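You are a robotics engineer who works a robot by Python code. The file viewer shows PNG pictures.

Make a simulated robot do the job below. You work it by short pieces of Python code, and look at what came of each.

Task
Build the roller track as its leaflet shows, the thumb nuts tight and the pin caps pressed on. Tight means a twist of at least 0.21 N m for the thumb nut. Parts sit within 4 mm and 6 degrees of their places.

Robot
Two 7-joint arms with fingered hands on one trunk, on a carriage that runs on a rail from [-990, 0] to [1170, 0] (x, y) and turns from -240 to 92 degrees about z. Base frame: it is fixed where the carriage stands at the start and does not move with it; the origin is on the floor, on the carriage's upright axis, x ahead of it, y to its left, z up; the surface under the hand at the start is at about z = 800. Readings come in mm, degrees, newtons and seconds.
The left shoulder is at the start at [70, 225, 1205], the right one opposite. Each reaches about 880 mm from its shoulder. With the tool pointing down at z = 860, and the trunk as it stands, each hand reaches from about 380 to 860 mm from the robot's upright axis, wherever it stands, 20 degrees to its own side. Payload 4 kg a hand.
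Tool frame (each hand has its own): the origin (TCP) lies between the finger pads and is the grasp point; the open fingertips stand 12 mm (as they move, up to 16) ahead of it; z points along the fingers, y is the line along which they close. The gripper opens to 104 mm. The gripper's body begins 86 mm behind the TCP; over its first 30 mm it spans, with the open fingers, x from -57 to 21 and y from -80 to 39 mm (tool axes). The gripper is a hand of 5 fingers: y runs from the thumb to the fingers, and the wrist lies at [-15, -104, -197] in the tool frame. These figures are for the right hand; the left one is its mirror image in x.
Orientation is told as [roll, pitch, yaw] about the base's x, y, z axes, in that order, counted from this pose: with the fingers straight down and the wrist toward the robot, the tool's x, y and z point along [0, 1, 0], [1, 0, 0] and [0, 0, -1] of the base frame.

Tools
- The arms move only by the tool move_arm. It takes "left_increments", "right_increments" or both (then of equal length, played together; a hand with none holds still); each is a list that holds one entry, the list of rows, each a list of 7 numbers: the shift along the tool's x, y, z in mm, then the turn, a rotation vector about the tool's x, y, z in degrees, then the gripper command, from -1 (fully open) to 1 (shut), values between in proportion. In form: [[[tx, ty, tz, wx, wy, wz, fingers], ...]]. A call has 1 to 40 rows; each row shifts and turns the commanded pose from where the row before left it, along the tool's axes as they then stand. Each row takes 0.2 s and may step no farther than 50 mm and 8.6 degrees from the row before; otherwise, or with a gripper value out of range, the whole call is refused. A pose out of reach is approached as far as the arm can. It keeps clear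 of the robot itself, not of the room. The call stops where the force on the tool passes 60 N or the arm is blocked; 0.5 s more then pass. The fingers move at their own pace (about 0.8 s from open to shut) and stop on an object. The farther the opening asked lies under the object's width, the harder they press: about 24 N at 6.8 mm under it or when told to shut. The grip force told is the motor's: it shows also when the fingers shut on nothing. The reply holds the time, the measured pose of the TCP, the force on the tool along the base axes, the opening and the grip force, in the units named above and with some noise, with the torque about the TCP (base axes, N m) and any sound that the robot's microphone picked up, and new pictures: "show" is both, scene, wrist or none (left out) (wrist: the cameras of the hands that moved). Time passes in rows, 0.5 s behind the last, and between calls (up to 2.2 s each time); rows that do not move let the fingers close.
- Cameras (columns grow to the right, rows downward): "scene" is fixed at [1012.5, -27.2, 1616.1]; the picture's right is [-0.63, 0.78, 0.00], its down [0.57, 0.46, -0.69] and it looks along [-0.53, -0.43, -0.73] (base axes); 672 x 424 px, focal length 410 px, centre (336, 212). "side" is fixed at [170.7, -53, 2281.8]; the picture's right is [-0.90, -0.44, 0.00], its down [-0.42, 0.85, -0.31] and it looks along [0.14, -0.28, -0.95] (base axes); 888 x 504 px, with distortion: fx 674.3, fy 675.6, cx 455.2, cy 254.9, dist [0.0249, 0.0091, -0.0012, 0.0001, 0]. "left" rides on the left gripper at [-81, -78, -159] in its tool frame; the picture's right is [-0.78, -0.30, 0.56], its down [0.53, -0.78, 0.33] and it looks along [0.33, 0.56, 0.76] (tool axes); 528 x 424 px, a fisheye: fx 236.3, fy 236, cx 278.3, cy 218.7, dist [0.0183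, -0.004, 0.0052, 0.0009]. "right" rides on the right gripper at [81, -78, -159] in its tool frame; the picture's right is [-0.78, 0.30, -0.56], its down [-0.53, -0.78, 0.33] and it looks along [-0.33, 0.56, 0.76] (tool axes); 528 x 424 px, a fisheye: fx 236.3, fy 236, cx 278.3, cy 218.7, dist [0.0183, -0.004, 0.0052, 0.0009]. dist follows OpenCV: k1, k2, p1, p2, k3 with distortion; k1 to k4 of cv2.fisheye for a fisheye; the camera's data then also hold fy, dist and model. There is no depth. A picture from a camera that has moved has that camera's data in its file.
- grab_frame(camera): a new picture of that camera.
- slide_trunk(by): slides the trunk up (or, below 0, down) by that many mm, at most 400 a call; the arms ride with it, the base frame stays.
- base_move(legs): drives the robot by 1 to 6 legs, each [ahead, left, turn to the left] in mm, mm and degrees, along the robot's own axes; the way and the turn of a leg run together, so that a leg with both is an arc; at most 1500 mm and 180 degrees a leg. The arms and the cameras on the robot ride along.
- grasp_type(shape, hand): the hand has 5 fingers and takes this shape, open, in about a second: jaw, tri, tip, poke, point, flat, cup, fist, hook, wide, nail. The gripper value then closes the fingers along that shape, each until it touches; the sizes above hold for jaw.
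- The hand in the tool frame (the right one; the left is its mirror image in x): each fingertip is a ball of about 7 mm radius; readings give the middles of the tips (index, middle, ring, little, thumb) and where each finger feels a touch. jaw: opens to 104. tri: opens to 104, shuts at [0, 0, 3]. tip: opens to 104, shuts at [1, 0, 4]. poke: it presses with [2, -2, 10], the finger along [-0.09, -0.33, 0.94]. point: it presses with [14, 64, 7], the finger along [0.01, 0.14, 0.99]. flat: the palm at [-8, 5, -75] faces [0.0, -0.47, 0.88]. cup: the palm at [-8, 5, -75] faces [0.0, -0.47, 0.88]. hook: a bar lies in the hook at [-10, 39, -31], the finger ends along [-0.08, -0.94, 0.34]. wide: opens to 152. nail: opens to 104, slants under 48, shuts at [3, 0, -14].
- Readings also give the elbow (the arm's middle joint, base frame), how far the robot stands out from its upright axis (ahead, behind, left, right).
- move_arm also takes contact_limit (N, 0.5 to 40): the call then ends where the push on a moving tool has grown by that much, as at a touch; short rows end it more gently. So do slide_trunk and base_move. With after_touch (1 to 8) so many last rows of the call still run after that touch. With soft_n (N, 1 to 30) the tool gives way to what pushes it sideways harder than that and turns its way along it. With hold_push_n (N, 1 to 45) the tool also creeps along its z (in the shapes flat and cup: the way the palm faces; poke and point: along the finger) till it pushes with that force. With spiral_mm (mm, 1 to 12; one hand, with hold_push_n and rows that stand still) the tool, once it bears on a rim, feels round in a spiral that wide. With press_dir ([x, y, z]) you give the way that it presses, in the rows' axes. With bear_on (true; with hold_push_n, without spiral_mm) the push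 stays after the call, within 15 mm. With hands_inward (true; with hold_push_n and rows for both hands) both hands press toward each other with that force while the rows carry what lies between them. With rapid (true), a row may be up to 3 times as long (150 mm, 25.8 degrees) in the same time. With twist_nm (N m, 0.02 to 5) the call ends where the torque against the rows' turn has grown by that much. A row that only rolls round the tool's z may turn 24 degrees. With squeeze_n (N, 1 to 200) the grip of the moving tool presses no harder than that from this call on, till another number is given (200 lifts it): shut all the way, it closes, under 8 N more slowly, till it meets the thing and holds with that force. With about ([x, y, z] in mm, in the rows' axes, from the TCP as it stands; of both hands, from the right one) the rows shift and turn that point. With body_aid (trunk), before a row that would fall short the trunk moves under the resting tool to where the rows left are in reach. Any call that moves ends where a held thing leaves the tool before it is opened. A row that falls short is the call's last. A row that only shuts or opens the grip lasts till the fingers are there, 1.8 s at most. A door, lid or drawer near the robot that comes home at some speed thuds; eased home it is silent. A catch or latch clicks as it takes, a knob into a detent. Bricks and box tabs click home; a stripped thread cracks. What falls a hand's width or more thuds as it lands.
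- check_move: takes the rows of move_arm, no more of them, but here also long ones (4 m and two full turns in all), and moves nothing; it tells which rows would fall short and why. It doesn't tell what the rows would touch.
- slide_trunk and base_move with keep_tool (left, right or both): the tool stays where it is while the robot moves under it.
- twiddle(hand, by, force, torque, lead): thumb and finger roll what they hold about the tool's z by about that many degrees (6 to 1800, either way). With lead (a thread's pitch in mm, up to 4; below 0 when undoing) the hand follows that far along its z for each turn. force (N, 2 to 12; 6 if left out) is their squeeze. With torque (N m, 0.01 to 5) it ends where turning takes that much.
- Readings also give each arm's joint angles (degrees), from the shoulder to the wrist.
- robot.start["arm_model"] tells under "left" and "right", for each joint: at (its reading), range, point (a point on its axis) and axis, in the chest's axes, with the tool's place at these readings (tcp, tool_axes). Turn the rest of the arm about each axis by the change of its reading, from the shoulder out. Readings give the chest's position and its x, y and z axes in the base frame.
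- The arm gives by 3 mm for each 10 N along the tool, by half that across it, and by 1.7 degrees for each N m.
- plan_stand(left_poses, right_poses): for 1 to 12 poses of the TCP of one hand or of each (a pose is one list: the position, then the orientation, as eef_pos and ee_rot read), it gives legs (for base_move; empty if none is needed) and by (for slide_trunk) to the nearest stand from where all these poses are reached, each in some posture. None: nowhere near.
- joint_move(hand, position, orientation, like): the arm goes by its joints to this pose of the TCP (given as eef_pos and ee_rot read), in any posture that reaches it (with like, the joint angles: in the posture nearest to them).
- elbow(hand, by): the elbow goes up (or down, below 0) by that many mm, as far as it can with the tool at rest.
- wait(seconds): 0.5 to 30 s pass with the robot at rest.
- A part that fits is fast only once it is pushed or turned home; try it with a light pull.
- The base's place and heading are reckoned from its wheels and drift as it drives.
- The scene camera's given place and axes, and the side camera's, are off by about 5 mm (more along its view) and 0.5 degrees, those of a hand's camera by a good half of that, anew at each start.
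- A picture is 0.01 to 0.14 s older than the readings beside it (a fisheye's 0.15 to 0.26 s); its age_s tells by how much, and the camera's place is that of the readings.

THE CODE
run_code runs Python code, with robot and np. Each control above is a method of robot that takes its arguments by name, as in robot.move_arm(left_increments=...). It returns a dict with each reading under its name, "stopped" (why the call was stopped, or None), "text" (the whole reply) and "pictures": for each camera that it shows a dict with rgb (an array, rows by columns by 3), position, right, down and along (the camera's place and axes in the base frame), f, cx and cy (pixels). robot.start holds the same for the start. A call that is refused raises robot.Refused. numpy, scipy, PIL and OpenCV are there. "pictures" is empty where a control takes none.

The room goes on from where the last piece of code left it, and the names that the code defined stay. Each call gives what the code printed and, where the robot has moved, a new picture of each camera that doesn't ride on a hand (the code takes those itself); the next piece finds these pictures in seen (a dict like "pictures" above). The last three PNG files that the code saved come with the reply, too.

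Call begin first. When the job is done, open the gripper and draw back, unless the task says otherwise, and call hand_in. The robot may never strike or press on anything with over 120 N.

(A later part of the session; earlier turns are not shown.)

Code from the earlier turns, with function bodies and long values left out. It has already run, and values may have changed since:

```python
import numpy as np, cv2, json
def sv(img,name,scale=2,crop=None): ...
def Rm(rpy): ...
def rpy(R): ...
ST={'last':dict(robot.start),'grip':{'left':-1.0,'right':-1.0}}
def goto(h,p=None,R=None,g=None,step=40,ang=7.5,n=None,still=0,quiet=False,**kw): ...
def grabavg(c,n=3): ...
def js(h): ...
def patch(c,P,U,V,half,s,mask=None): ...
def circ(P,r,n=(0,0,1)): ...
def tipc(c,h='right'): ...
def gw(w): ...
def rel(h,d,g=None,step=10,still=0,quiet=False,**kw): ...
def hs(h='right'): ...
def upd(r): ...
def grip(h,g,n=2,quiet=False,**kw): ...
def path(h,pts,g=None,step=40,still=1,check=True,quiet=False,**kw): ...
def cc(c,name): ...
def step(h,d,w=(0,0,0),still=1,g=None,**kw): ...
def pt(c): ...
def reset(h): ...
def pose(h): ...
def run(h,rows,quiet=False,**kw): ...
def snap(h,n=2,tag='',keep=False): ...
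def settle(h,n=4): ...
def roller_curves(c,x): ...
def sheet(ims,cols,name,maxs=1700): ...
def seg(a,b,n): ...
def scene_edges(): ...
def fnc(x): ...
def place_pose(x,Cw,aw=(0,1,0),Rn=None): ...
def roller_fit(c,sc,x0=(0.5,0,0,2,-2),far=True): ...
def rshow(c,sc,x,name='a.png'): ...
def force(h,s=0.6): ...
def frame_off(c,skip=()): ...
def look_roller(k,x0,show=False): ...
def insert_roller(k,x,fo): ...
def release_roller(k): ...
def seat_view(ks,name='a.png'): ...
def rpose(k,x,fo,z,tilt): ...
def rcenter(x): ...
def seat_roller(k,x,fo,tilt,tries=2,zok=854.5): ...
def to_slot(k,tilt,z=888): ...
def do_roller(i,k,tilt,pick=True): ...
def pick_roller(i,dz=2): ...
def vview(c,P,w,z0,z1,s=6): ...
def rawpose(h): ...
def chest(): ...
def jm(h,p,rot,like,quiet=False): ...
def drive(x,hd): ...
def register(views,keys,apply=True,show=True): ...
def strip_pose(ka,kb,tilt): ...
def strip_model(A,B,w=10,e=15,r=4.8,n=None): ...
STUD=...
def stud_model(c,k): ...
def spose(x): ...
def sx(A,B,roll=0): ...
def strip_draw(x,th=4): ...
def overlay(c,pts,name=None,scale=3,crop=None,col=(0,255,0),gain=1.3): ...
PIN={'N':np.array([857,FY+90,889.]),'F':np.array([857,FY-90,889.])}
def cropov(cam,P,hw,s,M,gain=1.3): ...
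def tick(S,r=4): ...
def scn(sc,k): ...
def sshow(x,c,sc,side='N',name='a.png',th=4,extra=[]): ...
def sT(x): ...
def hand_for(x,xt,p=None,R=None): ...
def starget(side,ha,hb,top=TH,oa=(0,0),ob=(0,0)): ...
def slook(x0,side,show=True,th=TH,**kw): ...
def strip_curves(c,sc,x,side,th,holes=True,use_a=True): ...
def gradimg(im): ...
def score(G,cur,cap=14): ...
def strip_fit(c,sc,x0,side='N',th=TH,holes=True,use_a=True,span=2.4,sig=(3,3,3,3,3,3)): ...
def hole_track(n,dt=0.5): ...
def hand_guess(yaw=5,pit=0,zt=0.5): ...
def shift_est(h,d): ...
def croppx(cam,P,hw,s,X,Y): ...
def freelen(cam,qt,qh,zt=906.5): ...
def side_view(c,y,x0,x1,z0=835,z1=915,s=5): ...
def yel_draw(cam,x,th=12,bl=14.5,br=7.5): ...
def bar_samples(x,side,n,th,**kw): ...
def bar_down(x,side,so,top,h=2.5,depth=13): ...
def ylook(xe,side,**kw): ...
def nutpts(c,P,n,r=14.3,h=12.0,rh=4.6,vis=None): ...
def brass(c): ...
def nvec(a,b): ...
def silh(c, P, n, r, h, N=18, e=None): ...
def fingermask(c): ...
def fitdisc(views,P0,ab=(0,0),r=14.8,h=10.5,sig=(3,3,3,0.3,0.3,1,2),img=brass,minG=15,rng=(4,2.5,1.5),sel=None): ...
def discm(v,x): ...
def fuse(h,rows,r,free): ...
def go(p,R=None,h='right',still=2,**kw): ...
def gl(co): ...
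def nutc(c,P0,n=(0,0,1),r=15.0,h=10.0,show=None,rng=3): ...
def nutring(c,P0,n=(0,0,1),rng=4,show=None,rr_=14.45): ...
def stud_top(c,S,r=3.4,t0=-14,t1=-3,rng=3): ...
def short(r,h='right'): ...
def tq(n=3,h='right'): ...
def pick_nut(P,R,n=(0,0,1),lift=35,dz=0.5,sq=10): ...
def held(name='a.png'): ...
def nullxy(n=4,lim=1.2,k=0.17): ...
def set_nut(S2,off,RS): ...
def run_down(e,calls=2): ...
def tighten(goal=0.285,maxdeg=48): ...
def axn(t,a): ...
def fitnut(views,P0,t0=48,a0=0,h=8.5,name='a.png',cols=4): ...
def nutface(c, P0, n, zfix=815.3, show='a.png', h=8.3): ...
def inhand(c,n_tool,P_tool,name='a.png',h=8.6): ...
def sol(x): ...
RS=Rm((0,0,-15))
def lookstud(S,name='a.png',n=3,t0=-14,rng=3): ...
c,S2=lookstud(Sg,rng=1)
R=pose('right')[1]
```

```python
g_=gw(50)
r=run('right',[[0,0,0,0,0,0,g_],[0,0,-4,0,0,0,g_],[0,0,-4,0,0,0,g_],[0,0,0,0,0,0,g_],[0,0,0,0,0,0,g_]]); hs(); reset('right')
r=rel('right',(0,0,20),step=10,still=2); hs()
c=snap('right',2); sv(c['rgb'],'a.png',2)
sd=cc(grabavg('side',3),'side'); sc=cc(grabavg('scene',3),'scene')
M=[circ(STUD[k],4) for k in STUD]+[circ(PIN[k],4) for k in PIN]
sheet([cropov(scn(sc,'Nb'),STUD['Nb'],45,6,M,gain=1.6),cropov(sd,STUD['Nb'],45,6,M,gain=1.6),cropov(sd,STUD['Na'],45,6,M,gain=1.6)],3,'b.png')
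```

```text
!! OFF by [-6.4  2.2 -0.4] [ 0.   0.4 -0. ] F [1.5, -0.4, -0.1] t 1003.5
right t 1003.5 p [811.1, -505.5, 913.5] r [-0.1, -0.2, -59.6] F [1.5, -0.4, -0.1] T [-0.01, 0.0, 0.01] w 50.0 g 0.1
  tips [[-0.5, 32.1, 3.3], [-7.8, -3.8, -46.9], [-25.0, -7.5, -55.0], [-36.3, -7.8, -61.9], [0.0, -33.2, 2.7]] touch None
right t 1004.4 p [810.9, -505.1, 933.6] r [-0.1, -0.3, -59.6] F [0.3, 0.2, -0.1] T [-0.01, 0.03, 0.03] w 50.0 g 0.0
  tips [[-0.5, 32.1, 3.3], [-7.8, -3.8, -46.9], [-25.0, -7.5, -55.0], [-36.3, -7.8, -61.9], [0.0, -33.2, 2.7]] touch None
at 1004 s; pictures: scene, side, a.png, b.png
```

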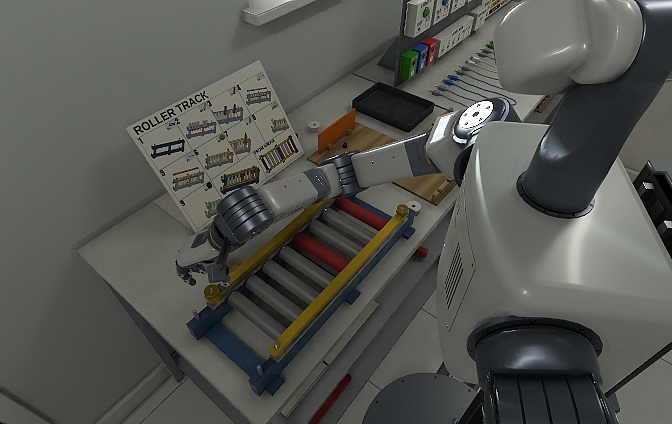

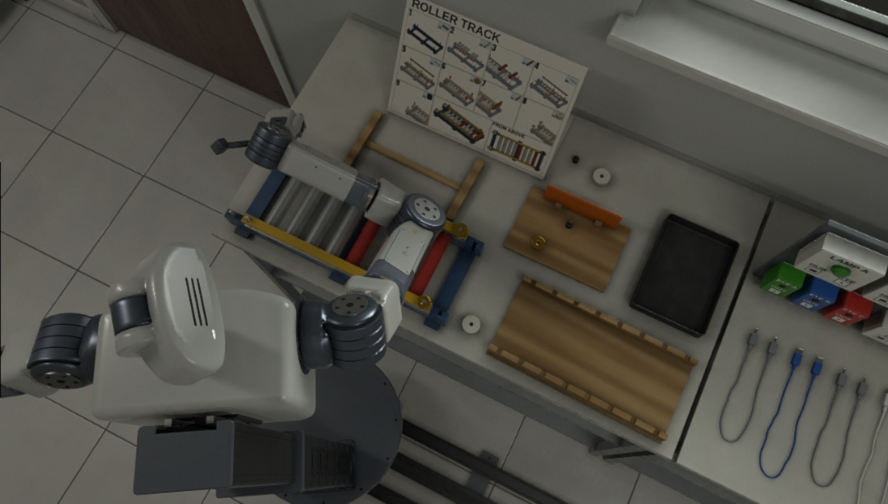

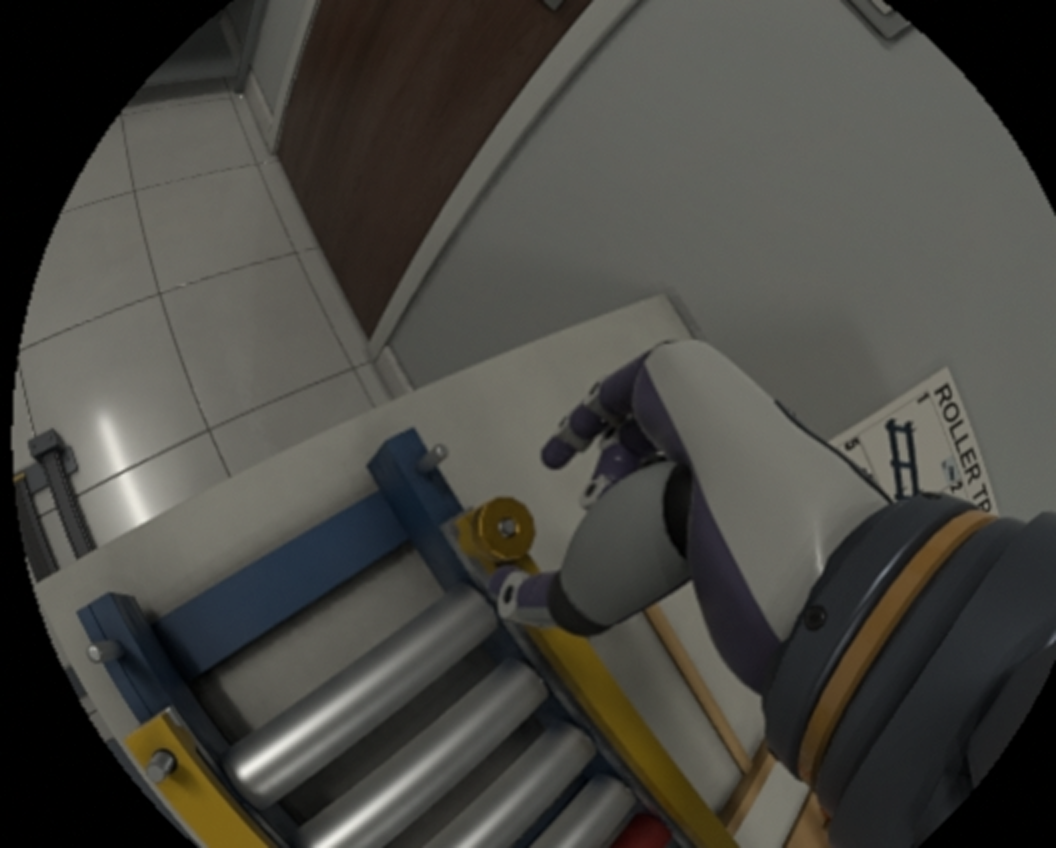

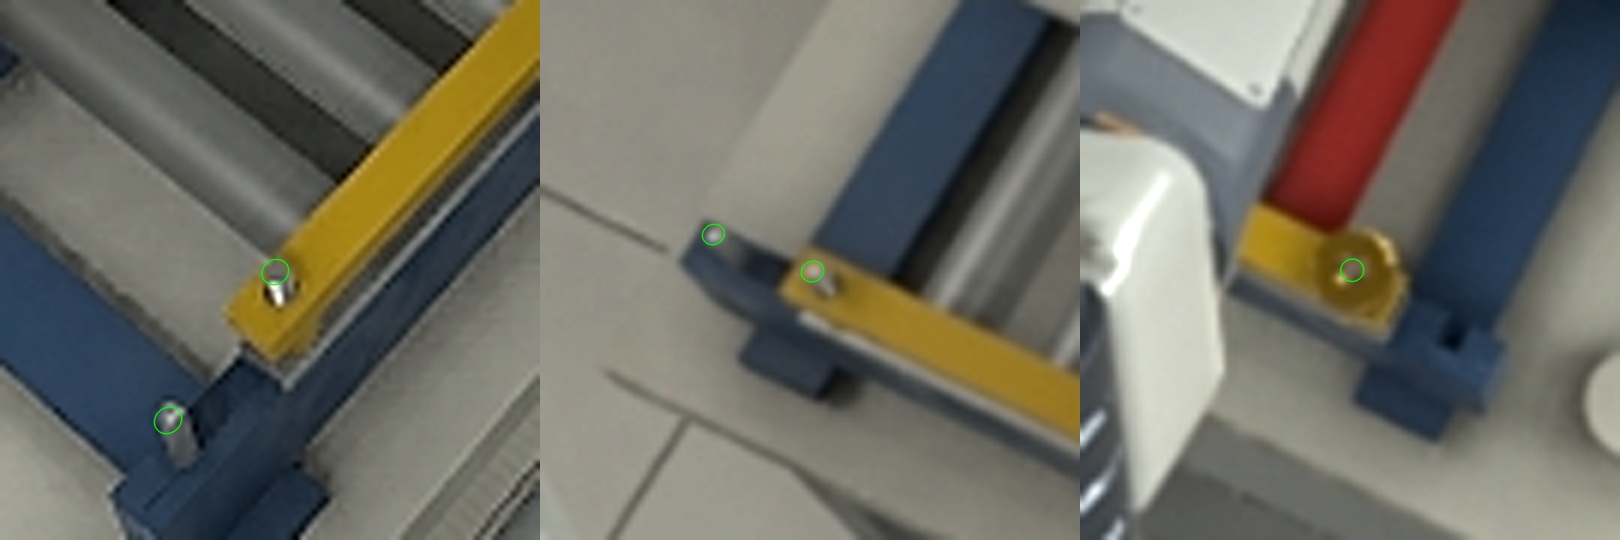

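```python
def centre_on(S,Rr,z=905.2,name='a.png'):
    go((S[0],S[1],925),Rr,step=15,g=gw(44))
    c=snap('right',2); P=nutcentre(c,np.array([S[0],S[1],906.5]))
    T=P+Rr@np.array([0,0.6,0]); r=goto('right',(T[0],T[1],z),Rr,step=4,still=2,quiet=True,contact_limit=4)
    if r.get('stopped'): print('touch',pose('right')[0]); hs()
    c=snap('right',2); P=nutcentre(c,P,name); p,R=pose('right'); e=R.T@(P-p); print('nut in tool',e)
    step('right',R@np.array([np.clip(e[0],-1.5,1.5),np.clip(e[1]+0.6,-1.5,1.5),0]),still=1); return P
def nutcentre(c,P0,name=None):
    # grey stud end in the middle of the brass nut
    P=np.array(P0,float)
    for it in range(4):
        im,uu,vv,_=patch(c,P,[1,0,0],[0,1,0],8,4); rr=np.hypot(uu,vv)
        w=np.clip((im[...,2]/(im[...,0]+5)-0.55)/0.3,0,1)*(rr<(7.5 if it<2 else 5))*(im.mean(2)<150)
        if w.sum()<40: print('no stud end seen'); break
        P=P+np.array([(w*uu).sum(),(w*vv).sum(),0])/w.sum()
    if name:
        M=[circ(P,3.4),circ(P-[0,0,0.4],14.2)]+tipc(c); sheet([cropov(c,P,45,9,[],gain=1.6),cropov(c,P,45,9,M,gain=1.6)],2,name)
    return P
def stroke(goal=0.3,deg=30,rate=2.0,sq=22):
    F0,T0=tq(2)
    r=grip('right',1,3,quiet=True,squeeze_n=sq); hs(); t0=r['right_ft_torque'][2]; F,T=tq(1); t0=(t0+T[2])/2-T0[2]; y0=rpy(pose('right')[1])[2]
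    print('after grip: twist',round(t0,2),'F',F)
    r=run('right',[[0,0,0,0,0,rate,1.0]]*int(deg/rate),twist_nm=float(np.clip(goal-t0,0.1,0.45))); hs()
    Ts=[r['right_ft_torque'][2]]+[tq(1)[1][2] for i in range(2)]; print('turned',round(y0-rpy(pose('right')[1])[2],1),'twist',np.round(Ts,2),'F',ST['last']['right_force'])
    for k in r:
        if 'sound' in k or 'heard' in k: print(k,r[k])
    r=grip('right',gw(44),3,quiet=True); reset('right'); return Ts
P=centre_on(S2,Rm((0,0,-10)))
Ts=stroke()
```

```text
nut in tool [ 0.03 -0.34 -1.63]
  tips [[0.5, 17.9, 4.1], [-8.1, -3.9, -55.1], [-25.7, -7.3, -62.5], [-36.5, -7.9, -68.5], [-0.5, -20.1, 3.4]] touch [[-0.9, 13.5, 4.2], None, None, None, [0.3, -16.3, 3.7]]
after grip: twist 0.0 F [ 0.    0.94 -0.34]
  !! OFF by [ 4.3  5.2 -0.2] [ 0.4 -0.1  1. ] F [6.4, 6.9, 0.4] t 1017.1
right t 1017.1 p [814.5, -499.0, 905.0] r [0.4, 0.3, -39.2] F [6.4, 6.9, 0.4] T [0.02, -0.01, 0.35] w 20.7 g 21.9
  tips [[1.1, 16.2, 2.7], [-6.5, -1.8, -58.3], [-24.7, -4.0, -66.1], [-36.7, -5.6, -70.0], [1.3, -18.5, 2.1]] touch [[-1.5, 13.4, 2.9], None, None, None, [0.6, -12.6, 2.4]]
turned 29.0 twist [0.35 0.28 0.26] F [3.9, 6.0, 0.1]
at 1021 s; pictures: scene, side, a.png
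```

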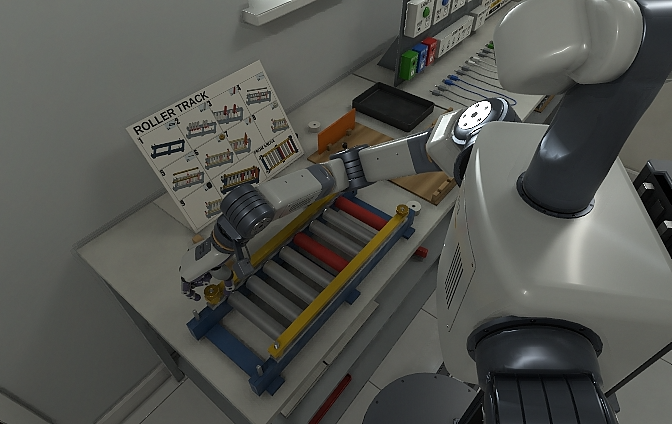

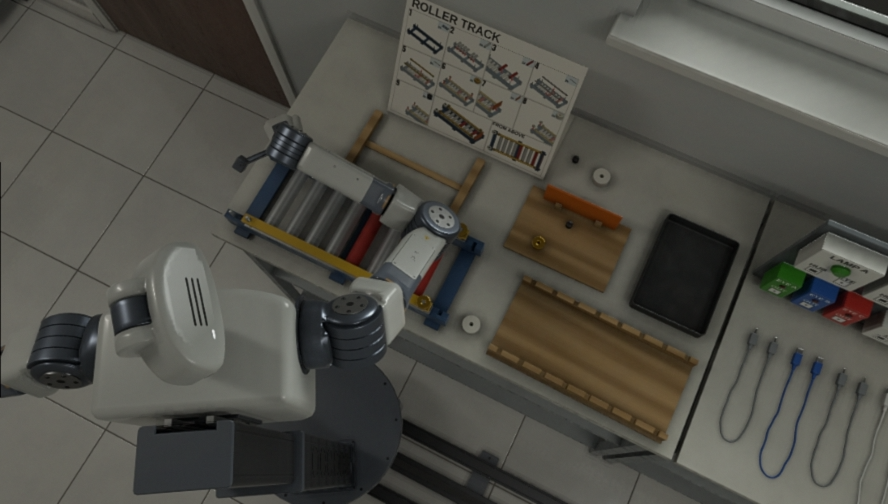

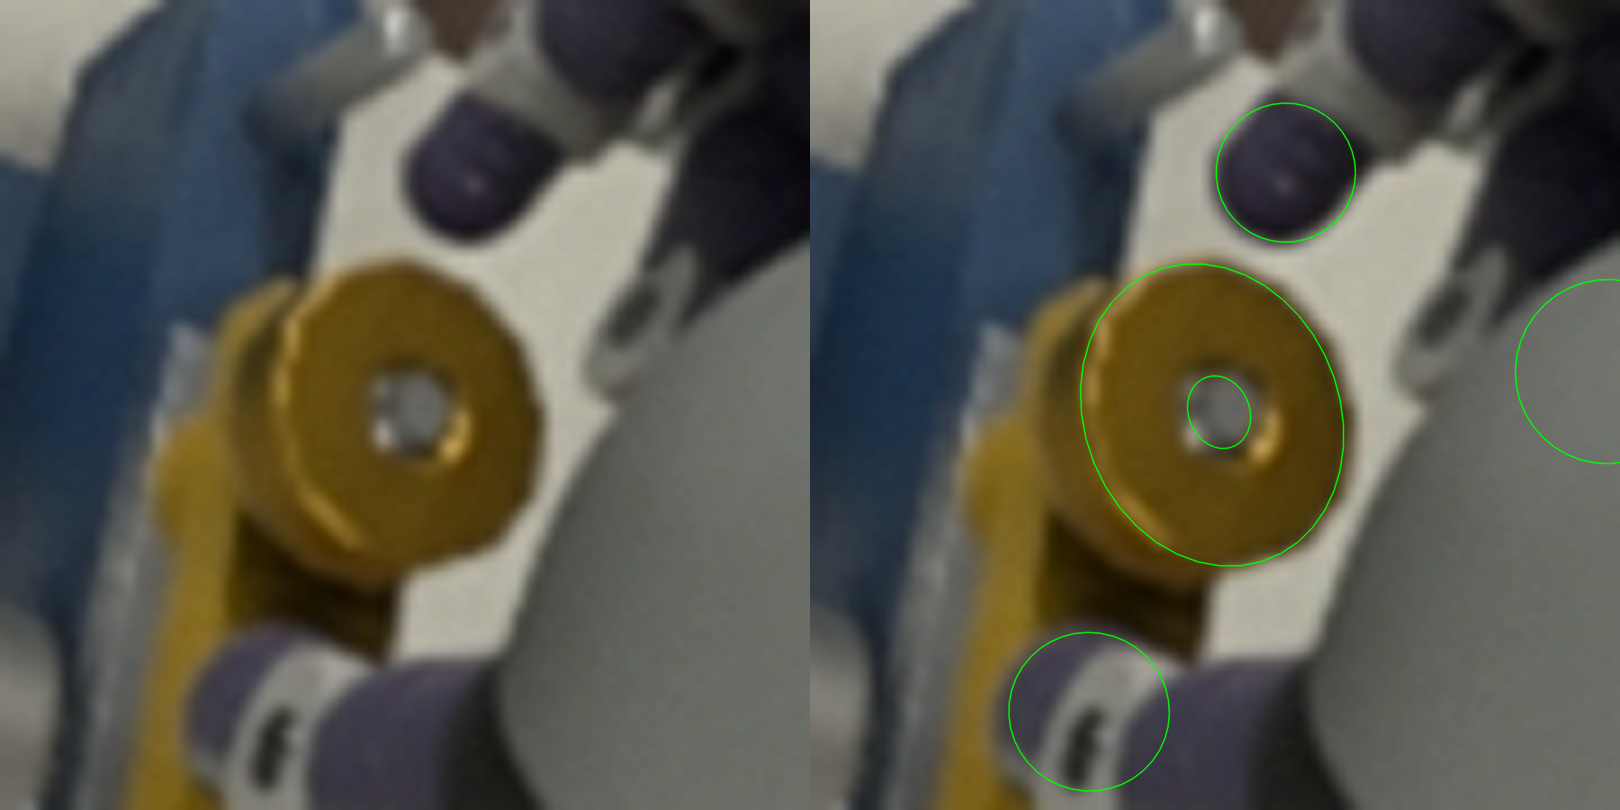

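```python
r=rel('right',(0,0,30),step=10,quiet=True)
r=path('right',[((790,-506,985),Rm((0,0,-25)))],step=30,still=1)
r=drive(137,-59.5)
RB=Rm((0,0,-30))
r=path('right',[((219,-582,960),RB),((219,-582,845),RB)],g=gw(50),step=30,still=3); r=upd(robot.wait(seconds=1)); js('right')
c=snap('right',2); P,s_=nutring(c,[219,-582,822],rng=8,show='a.png'); print(P,s_)
```

```text
!! OFF by [-4.7 -5.   1.1] [-0.2  0.4 -1.7] F [-0.1, 0.2, 0.0] t 1022.0
right t 1023.0 p [791.5, -506.7, 985.9] r [0.1, -0.1, -24.9] F [0.0, -0.9, -0.4] T [-0.04, 0.0, 0.03] w 45.4 g 0.0
[139.4, -2.6, -59.9] None [ 137.47    0.13 1203.63]
left t 1026.1 p [767.3, -99.0, 1080.3] r [0.0, -0.2, -59.9] F [-0.6, 0.3, -0.6] T [0.02, -0.03, 0.0] w 103.8 g 0.2
right t 1026.1 p [356.3, -506.3, 986.3] r [0.2, -0.2, -25.0] F [-0.2, 0.1, 0.2] T [-0.01, -0.02, -0.04] w 45.4 g 0.0
right t 1028.7 p [219.3, -584.6, 845.2] r [0.0, -0.1, -29.6] F [0.2, 0.5, -0.1] T [-0.02, 0.0, -0.01] w 49.3 g 0.1
right q [30.9, 49.1, -40.2, 106.0, 50.8, -60.8, 9.4] elbow [-171.7, -413.7, 1012.3]
[ 219.75 -581.75  822.  ] 0.062
at 1030 s; pictures: scene, side, a.png
```

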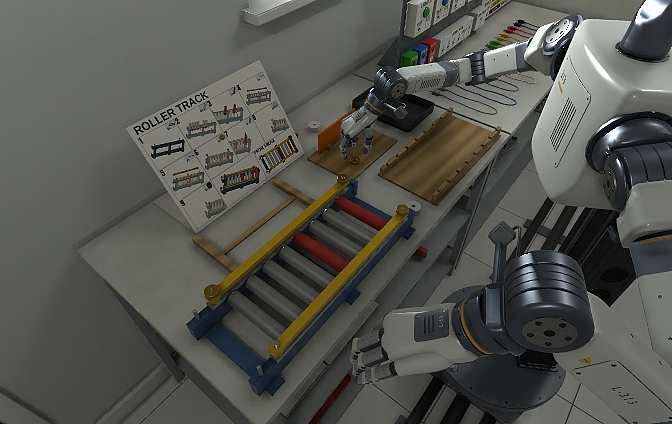

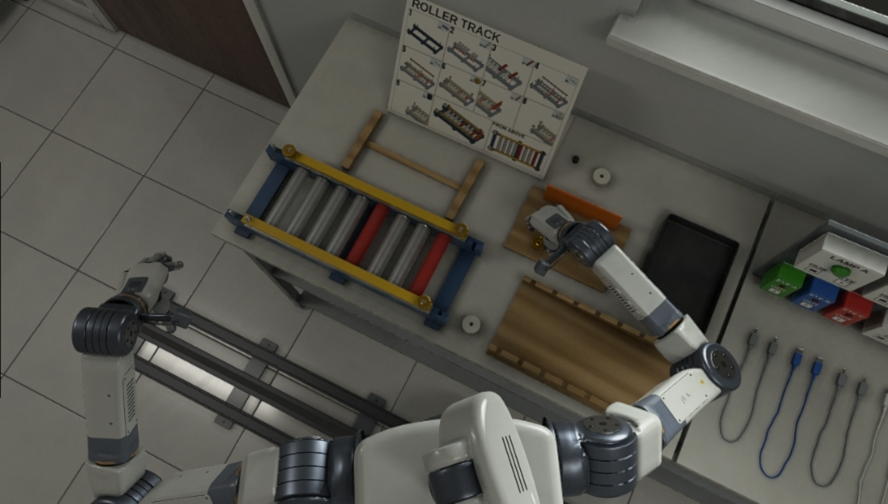

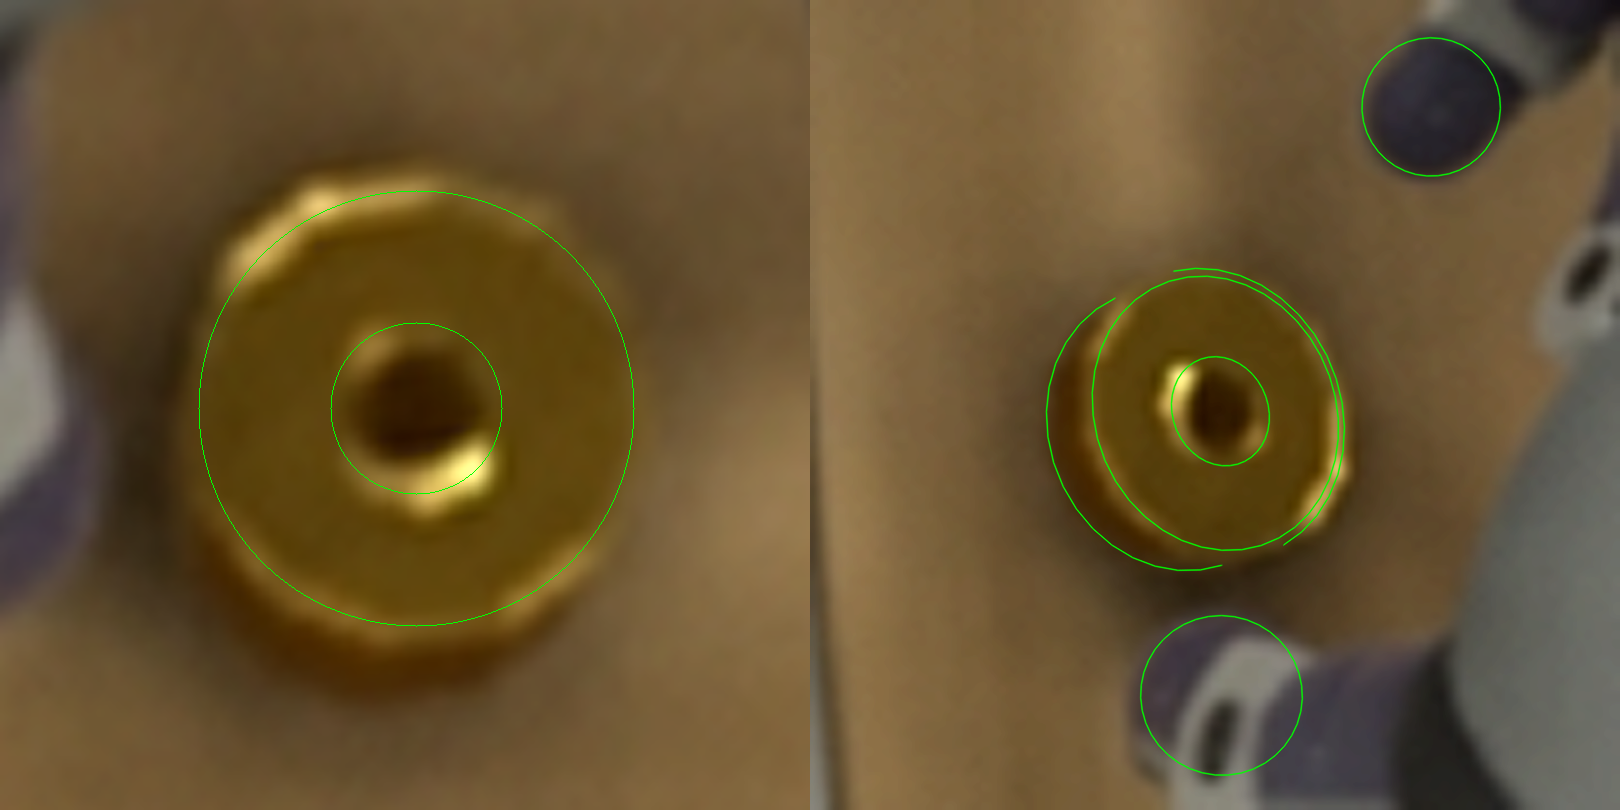

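```python
off=pick_nut(P,RB)
```

```text
in tool [ 0.63 -1.91 -0.46] 0.071
  tips [[0.8, 18.7, 3.9], [-8.4, -4.8, -52.8], [-23.9, -6.7, -61.7], [-36.3, -6.5, -67.1], [-0.3, -20.3, 2.4]] touch [[1.1, 14.0, 3.8], None, None, None, [-0.7, -13.9, 3.8]]
right t 1036.0 p [218.9, -582.2, 856.7] r [0.1, -0.1, -30.2] F [-0.5, -0.1, 0.2] T [-0.01, -0.03, 0.02] w 25.8 g 4.0
  tips [[0.8, 18.7, 3.9], [-8.7, -2.8, -56.3], [-24.8, -5.9, -62.3], [-36.9, -7.3, -69.0], [-0.3, -20.3, 2.4]] touch [[1.2, 14.4, 3.9], None, None, None, [-0.7, -14.7, 2.4]]
held at [-1.8  -1.11 -0.5 ] 0.057
at 1036 s; pictures: scene, side, a.png
```

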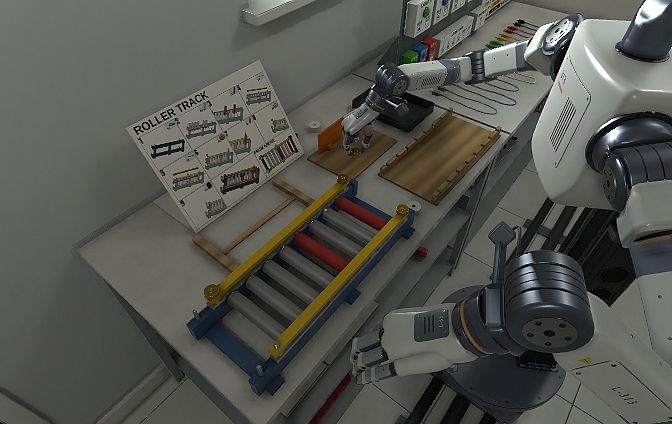

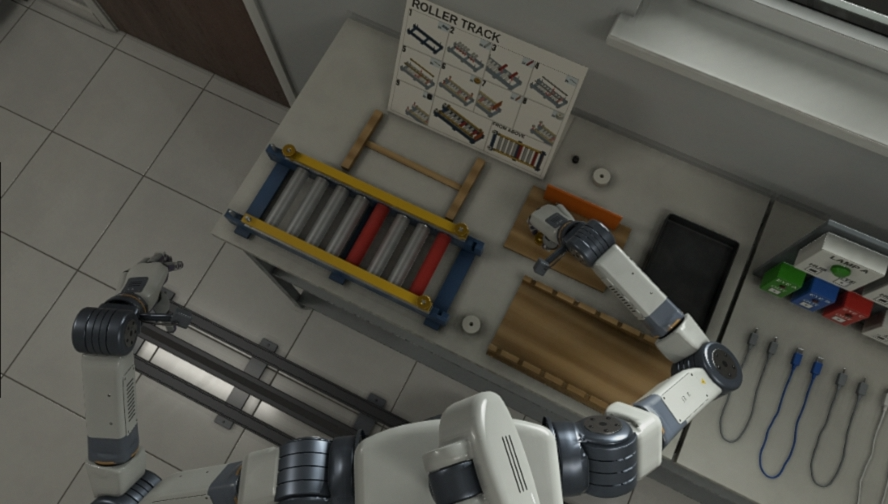

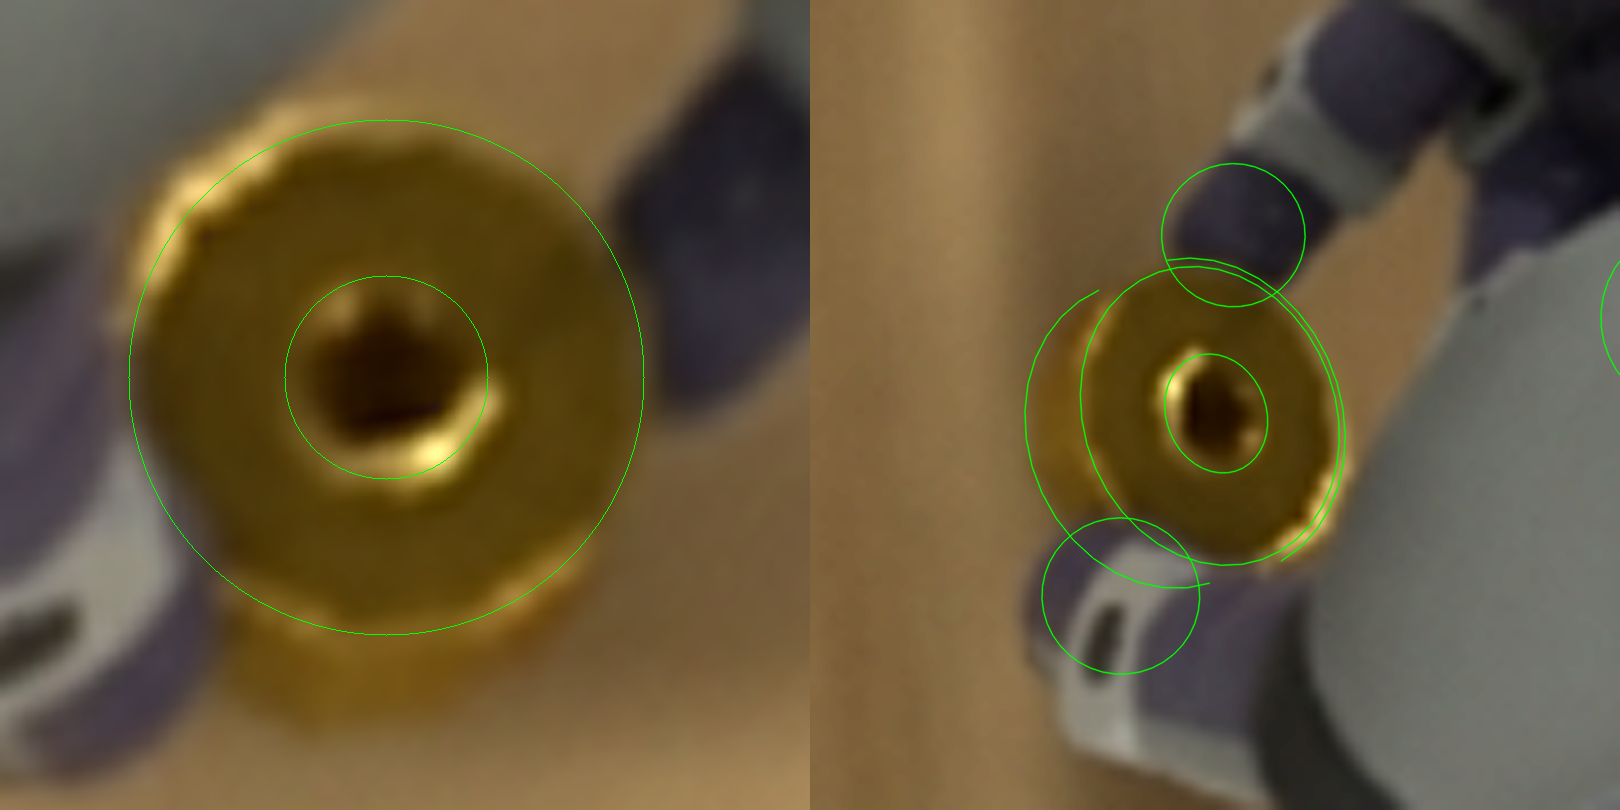

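```python
rel('right',(0,0,-28),step=8,quiet=True); r=rel('right',(0,0,-10),step=1.5,contact_limit=2.5)
r=grip('right',gw(50),3,quiet=True); r=rel('right',(0,0,16),step=8,still=1,quiet=True)
p,R=pose('right'); RB=Rm((0,0,-15)); go(p,RB)
c=snap('right',2); P,s_=nutring(c,[p[0],p[1],822],rng=6); print(P,s_)
off=pick_nut(P,RB)
```

```text
right t 1039.4 p [219.6, -580.1, 822.0] r [0.1, -0.1, -30.2] F [0.7, 0.0, 0.6] T [-0.01, -0.01, 0.01] w 27.1 g 5.9
  STOPPED: stopped in row 7 (right hand): the force on the tool changed by as much as was asked; the commanded pose now lies on the row's line, as far along as the tool got
[ 218.31 -581.15  822.  ] 0.062
in tool [ 0.34 -1.93 -0.32] 0.072
  tips [[-0.2, 18.0, 4.0], [-7.7, -3.6, -56.0], [-24.4, -5.9, -62.9], [-35.9, -7.4, -68.1], [1.8, -21.6, 2.6]] touch [[-0.4, 13.2, 3.7], None, None, None, [2.3, -15.4, 2.9]]
right t 1049.8 p [218.3, -580.0, 856.9] r [0.2, 0.3, -14.8] F [-0.2, 0.3, -0.6] T [-0.02, 0.0, 0.01] w 22.5 g 9.8
  tips [[-0.2, 18.0, 4.0], [-7.8, -1.3, -58.5], [-25.6, -5.0, -65.3], [-37.2, -4.5, -69.7], [0.4, -21.6, 3.1]] touch [[-1.0, 13.7, 4.4], None, None, None, [1.8, -15.3, 3.9]]
held at [ 0.18 -1.31 -0.5 ] 0.04
at 1050 s; pictures: scene, side, a.png
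```

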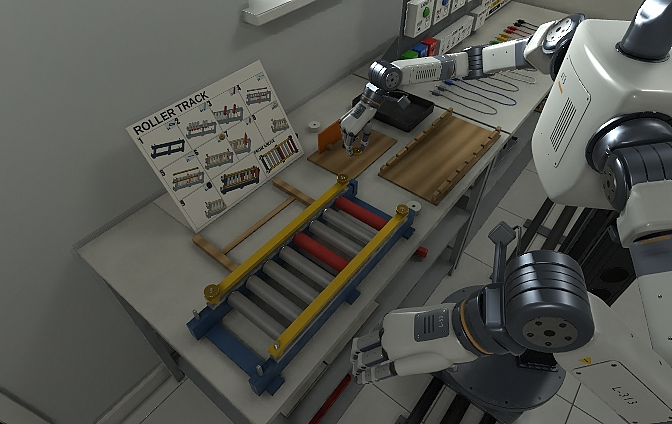

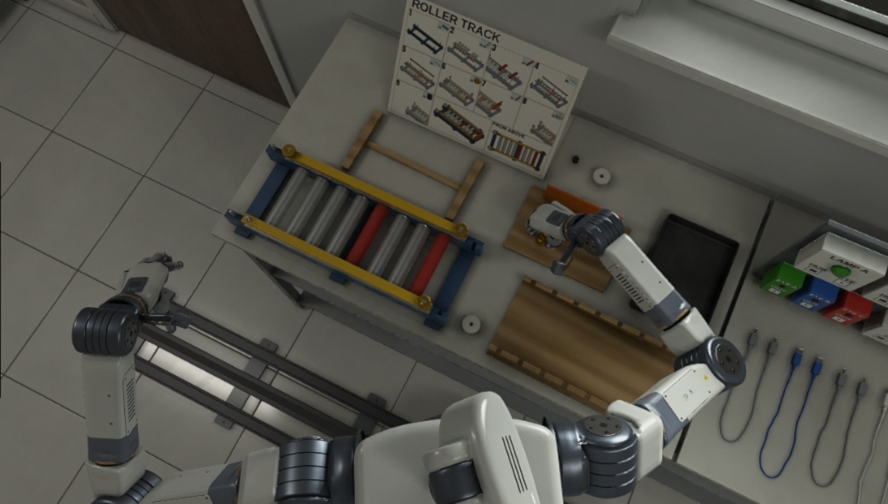

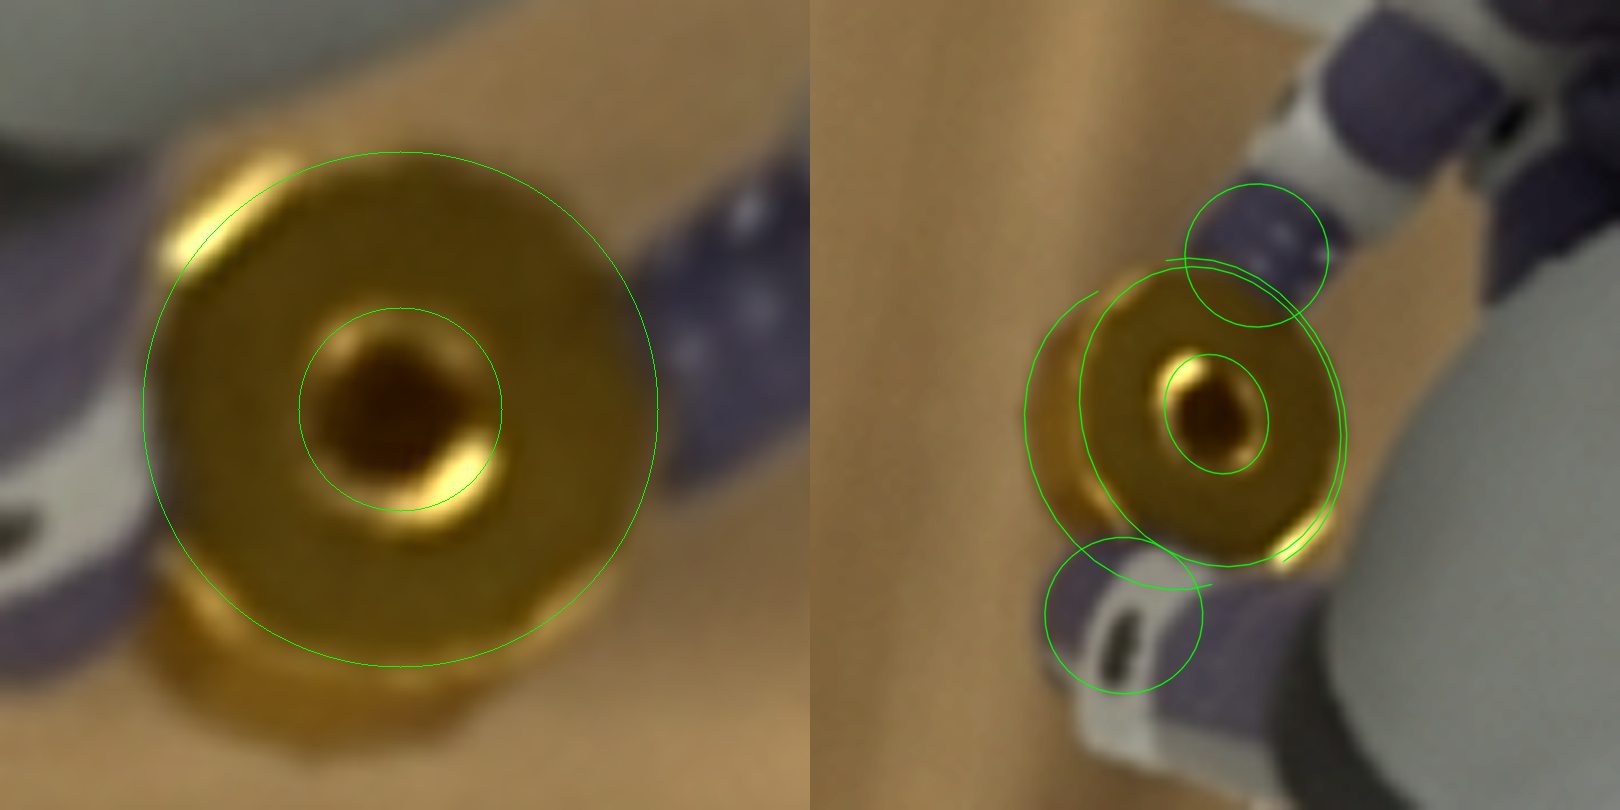

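```python
RS=Rm((0,0,10)); p,R=pose('right')
r=path('right',[((p[0],p[1],975),R),((375,-330,975),RS)],step=35,still=1); js('right')
r=upd(robot.elbow(hand='right',by=70)); reset('right'); js('right'); hs()
if ST['last']['right_elbow'][2]>1040:
    r=drive(565,-59.5); hs()
    S=STUD['Nb']
    r=path('right',[((S[0],S[1],975),RS),((S[0],S[1],957),RS)],step=20,still=3); js('right')
    c,S2=lookstud(S+[0,1.5,0],rng=3); off=held('b.png')
```

```text
right t 1053.1 p [376.4, -332.7, 974.9] r [0.0, 0.1, 9.8] F [0.2, 0.2, -0.7] T [-0.02, -0.03, 0.0] w 22.4 g 9.8
right q [52.7, 22.2, -56.4, 122.0, 58.6, -84.4, 11.4] elbow [13.0, -455.7, 1015.0]
right q [66.1, 28.1, -70.4, 122.0, 64.1, -72.2, 18.4] elbow [-3.3, -491.1, 1082.5]
  tips [[-0.2, 18.0, 4.0], [-7.8, -1.3, -58.5], [-25.6, -5.0, -65.3], [-37.2, -4.5, -69.7], [0.3, -20.1, 3.4]] touch [[-1.8, 13.1, 4.5], None, None, None, [1.1, -15.4, 3.0]]
[561.0, -1.8, -60.0] None [ 559.17   -0.82 1201.43]
left t 1056.7 p [1188.7, -103.8, 1081.5] r [0.1, 0.0, -60.3] F [0.0, -0.2, 0.2] T [0.03, -0.01, 0.0] w 103.8 g 0.1
right t 1056.7 p [797.4, -333.2, 976.2] r [-0.1, -0.1, 9.5] F [-0.2, 0.5, -1.5] T [-0.02, -0.04, 0.0] w 22.4 g 10.4
  tips [[-0.2, 18.0, 4.0], [-7.8, -1.3, -58.5], [-25.6, -5.0, -65.3], [-37.2, -4.5, -69.7], [0.3, -20.1, 3.4]] touch [[-0.8, 13.3, 4.0], None, None, None, [1.3, -15.5, 2.6]]
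right t 1057.9 p [809.3, -328.7, 955.6] r [-0.1, 0.0, 10.0] F [0.0, -0.3, -0.3] T [0.0, -0.02, -0.01] w 22.4 g 10.1
right q [64.1, 26.3, -72.1, 120.1, 61.4, -70.7, 17.7] elbow [427.8, -487.0, 1070.0]
stud d [-0.92  1.45] {'n': [(35, 40)], 'med': 0.2, 'sd': array([0.12, 0.12])}
held at [ 0.09 -1.49 -0.5 ] 0.017
at 1058 s; pictures: scene, side, a.png, b.png
```

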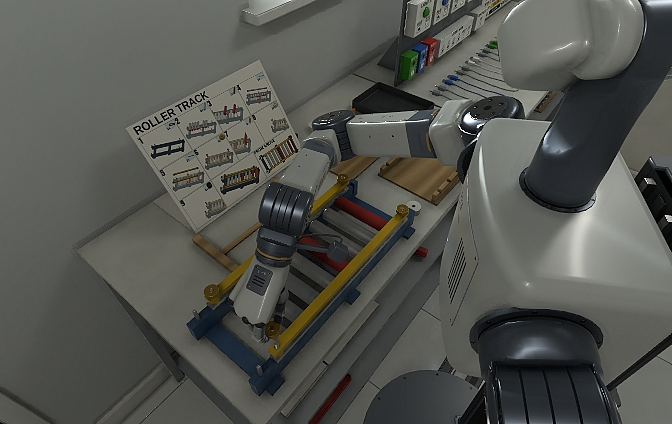

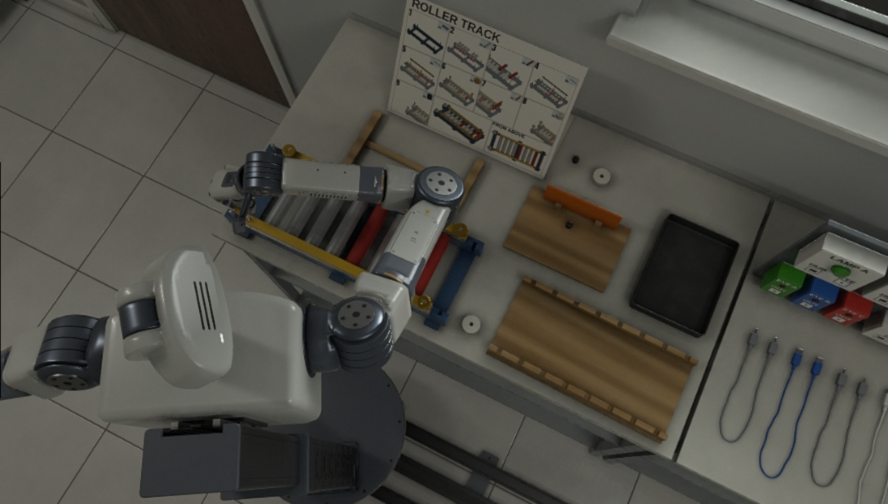

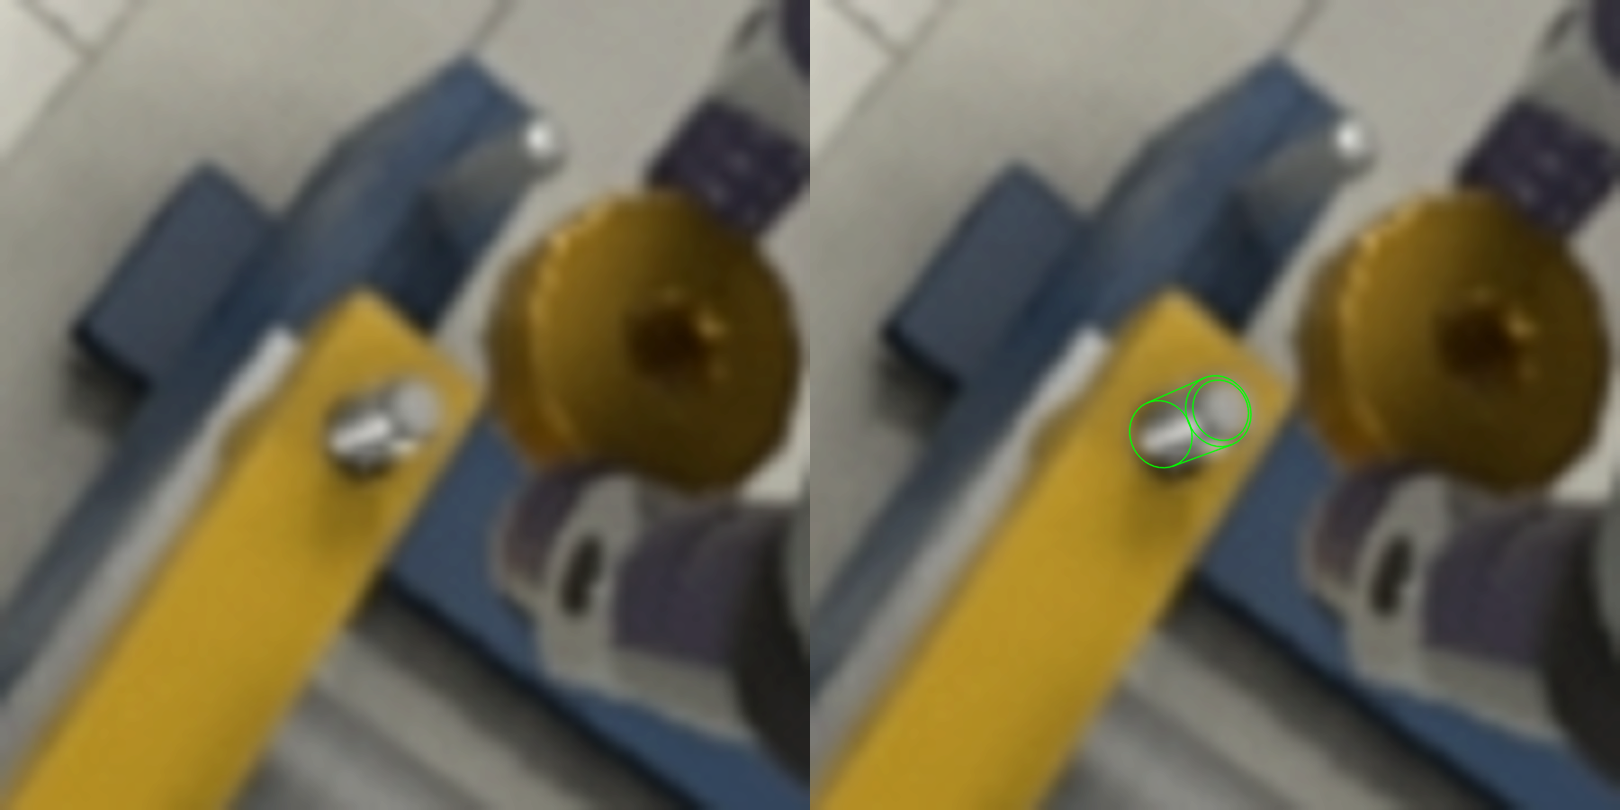

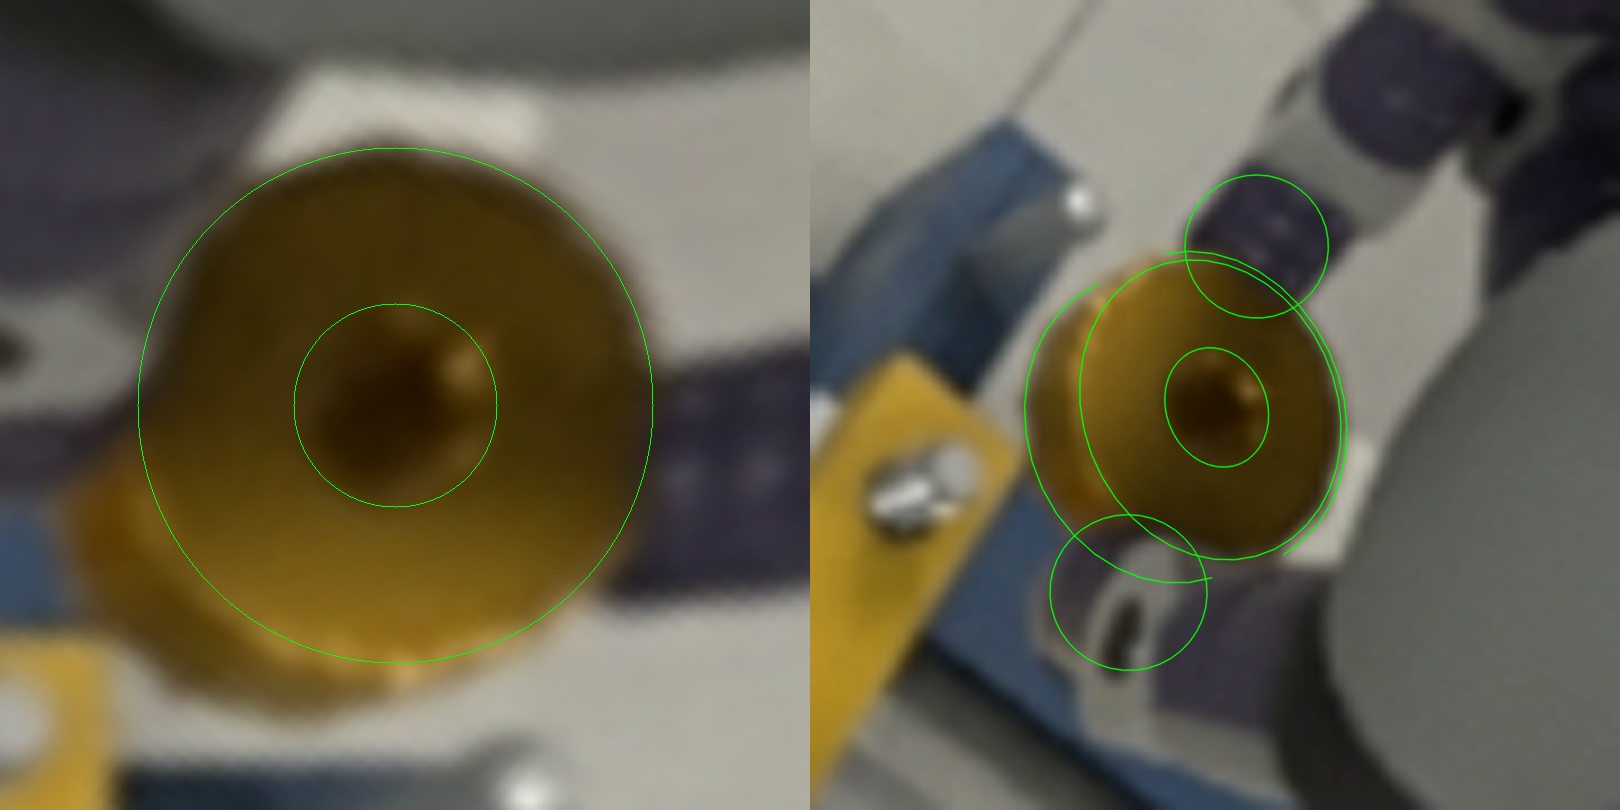

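```python
e=set_nut(S2,(0.2,-1.4),RS); js('right')
if pose('right')[0][2]<912:
    e=run_down(np.array([-0.1,-1.3,0])); js('right')
```

```text
z [ 809.36 -323.91  910.63] F [ 1.93 -2.2   0.79] True
 null [ 0.53 -1.3   0.58]
  tips [[0.1, 18.1, 4.8], [-7.8, -1.3, -58.5], [-26.2, -5.5, -65.8], [-37.2, -4.5, -69.7], [0.3, -20.1, 3.4]] touch [[-0.4, 13.2, 5.5], None, None, None, [1.4, -14.9, 3.1]]
held at [-0.58 -0.59 -0.5 ] 0.027
right q [59.4, 26.7, -75.2, 118.7, 55.7, -66.8, 16.5] elbow [417.7, -480.3, 1046.6]
time_s: 1109.5 | right_eef_pos: [811.0, -324.9, 908.0] | right_ee_rot: [-0.1, 0.0, 10.0] | right_force: [0.8, 0.3, 0.1] | right_mean force: [-0.06, 0.2, 0.02] | right_ft_torque: [0.0, 0.02, -0.02] | right_width: 32.3 | right_grasp_force: 0.1 | right_fingertips: [[6.8, 22.0, 4.5], [-8.9, -3.3, -51.3], [-25.0, -5.9, -59.6], [-35.6, -6.7, -65.4], [-5.7, -21.9, 3.1]] | right_joint angles: [59.1, 26.8, -75.4, 118.4, 55.5, -66.6, 16.3] | fingers rolled: 724.0 | strokes: 19
held at [ 0.25 -0.96 -0.5 ] 0.026
time_s: 1132.4 | right_eef_pos: [810.1, -325.0, 906.5] | right_ee_rot: [-0.1, 0.0, 10.0] | right_force: [1.0, 0.4, 0.3] | right_mean force: [-1.67, -1.06, -0.12] | right_ft_torque: [0.0, 0.02, 0.02] | right_width: 31.5 | right_grasp_force: 0.1 | right_fingertips: [[0.4, 23.0, 4.4], [-8.4, -4.3, -51.8], [-25.4, -6.0, -58.4], [-36.7, -7.1, -64.8], [0.3, -22.7, 4.0]] | right_joint angles: [58.9, 26.8, -75.5, 118.4, 55.3, -66.4, 16.2] | fingers rolled: 418.0 | strokes: 10 | stopped: the twist at the wrist rose to the torque asked for
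held at [-0.2  -1.29 -0.5 ] 0.032
rolled 1142.0
right q [58.9, 26.8, -75.5, 118.4, 55.3, -66.4, 16.2] elbow [419.6, -476.2, 1043.5]
at 1132 s; pictures: scene, side, a.png
```

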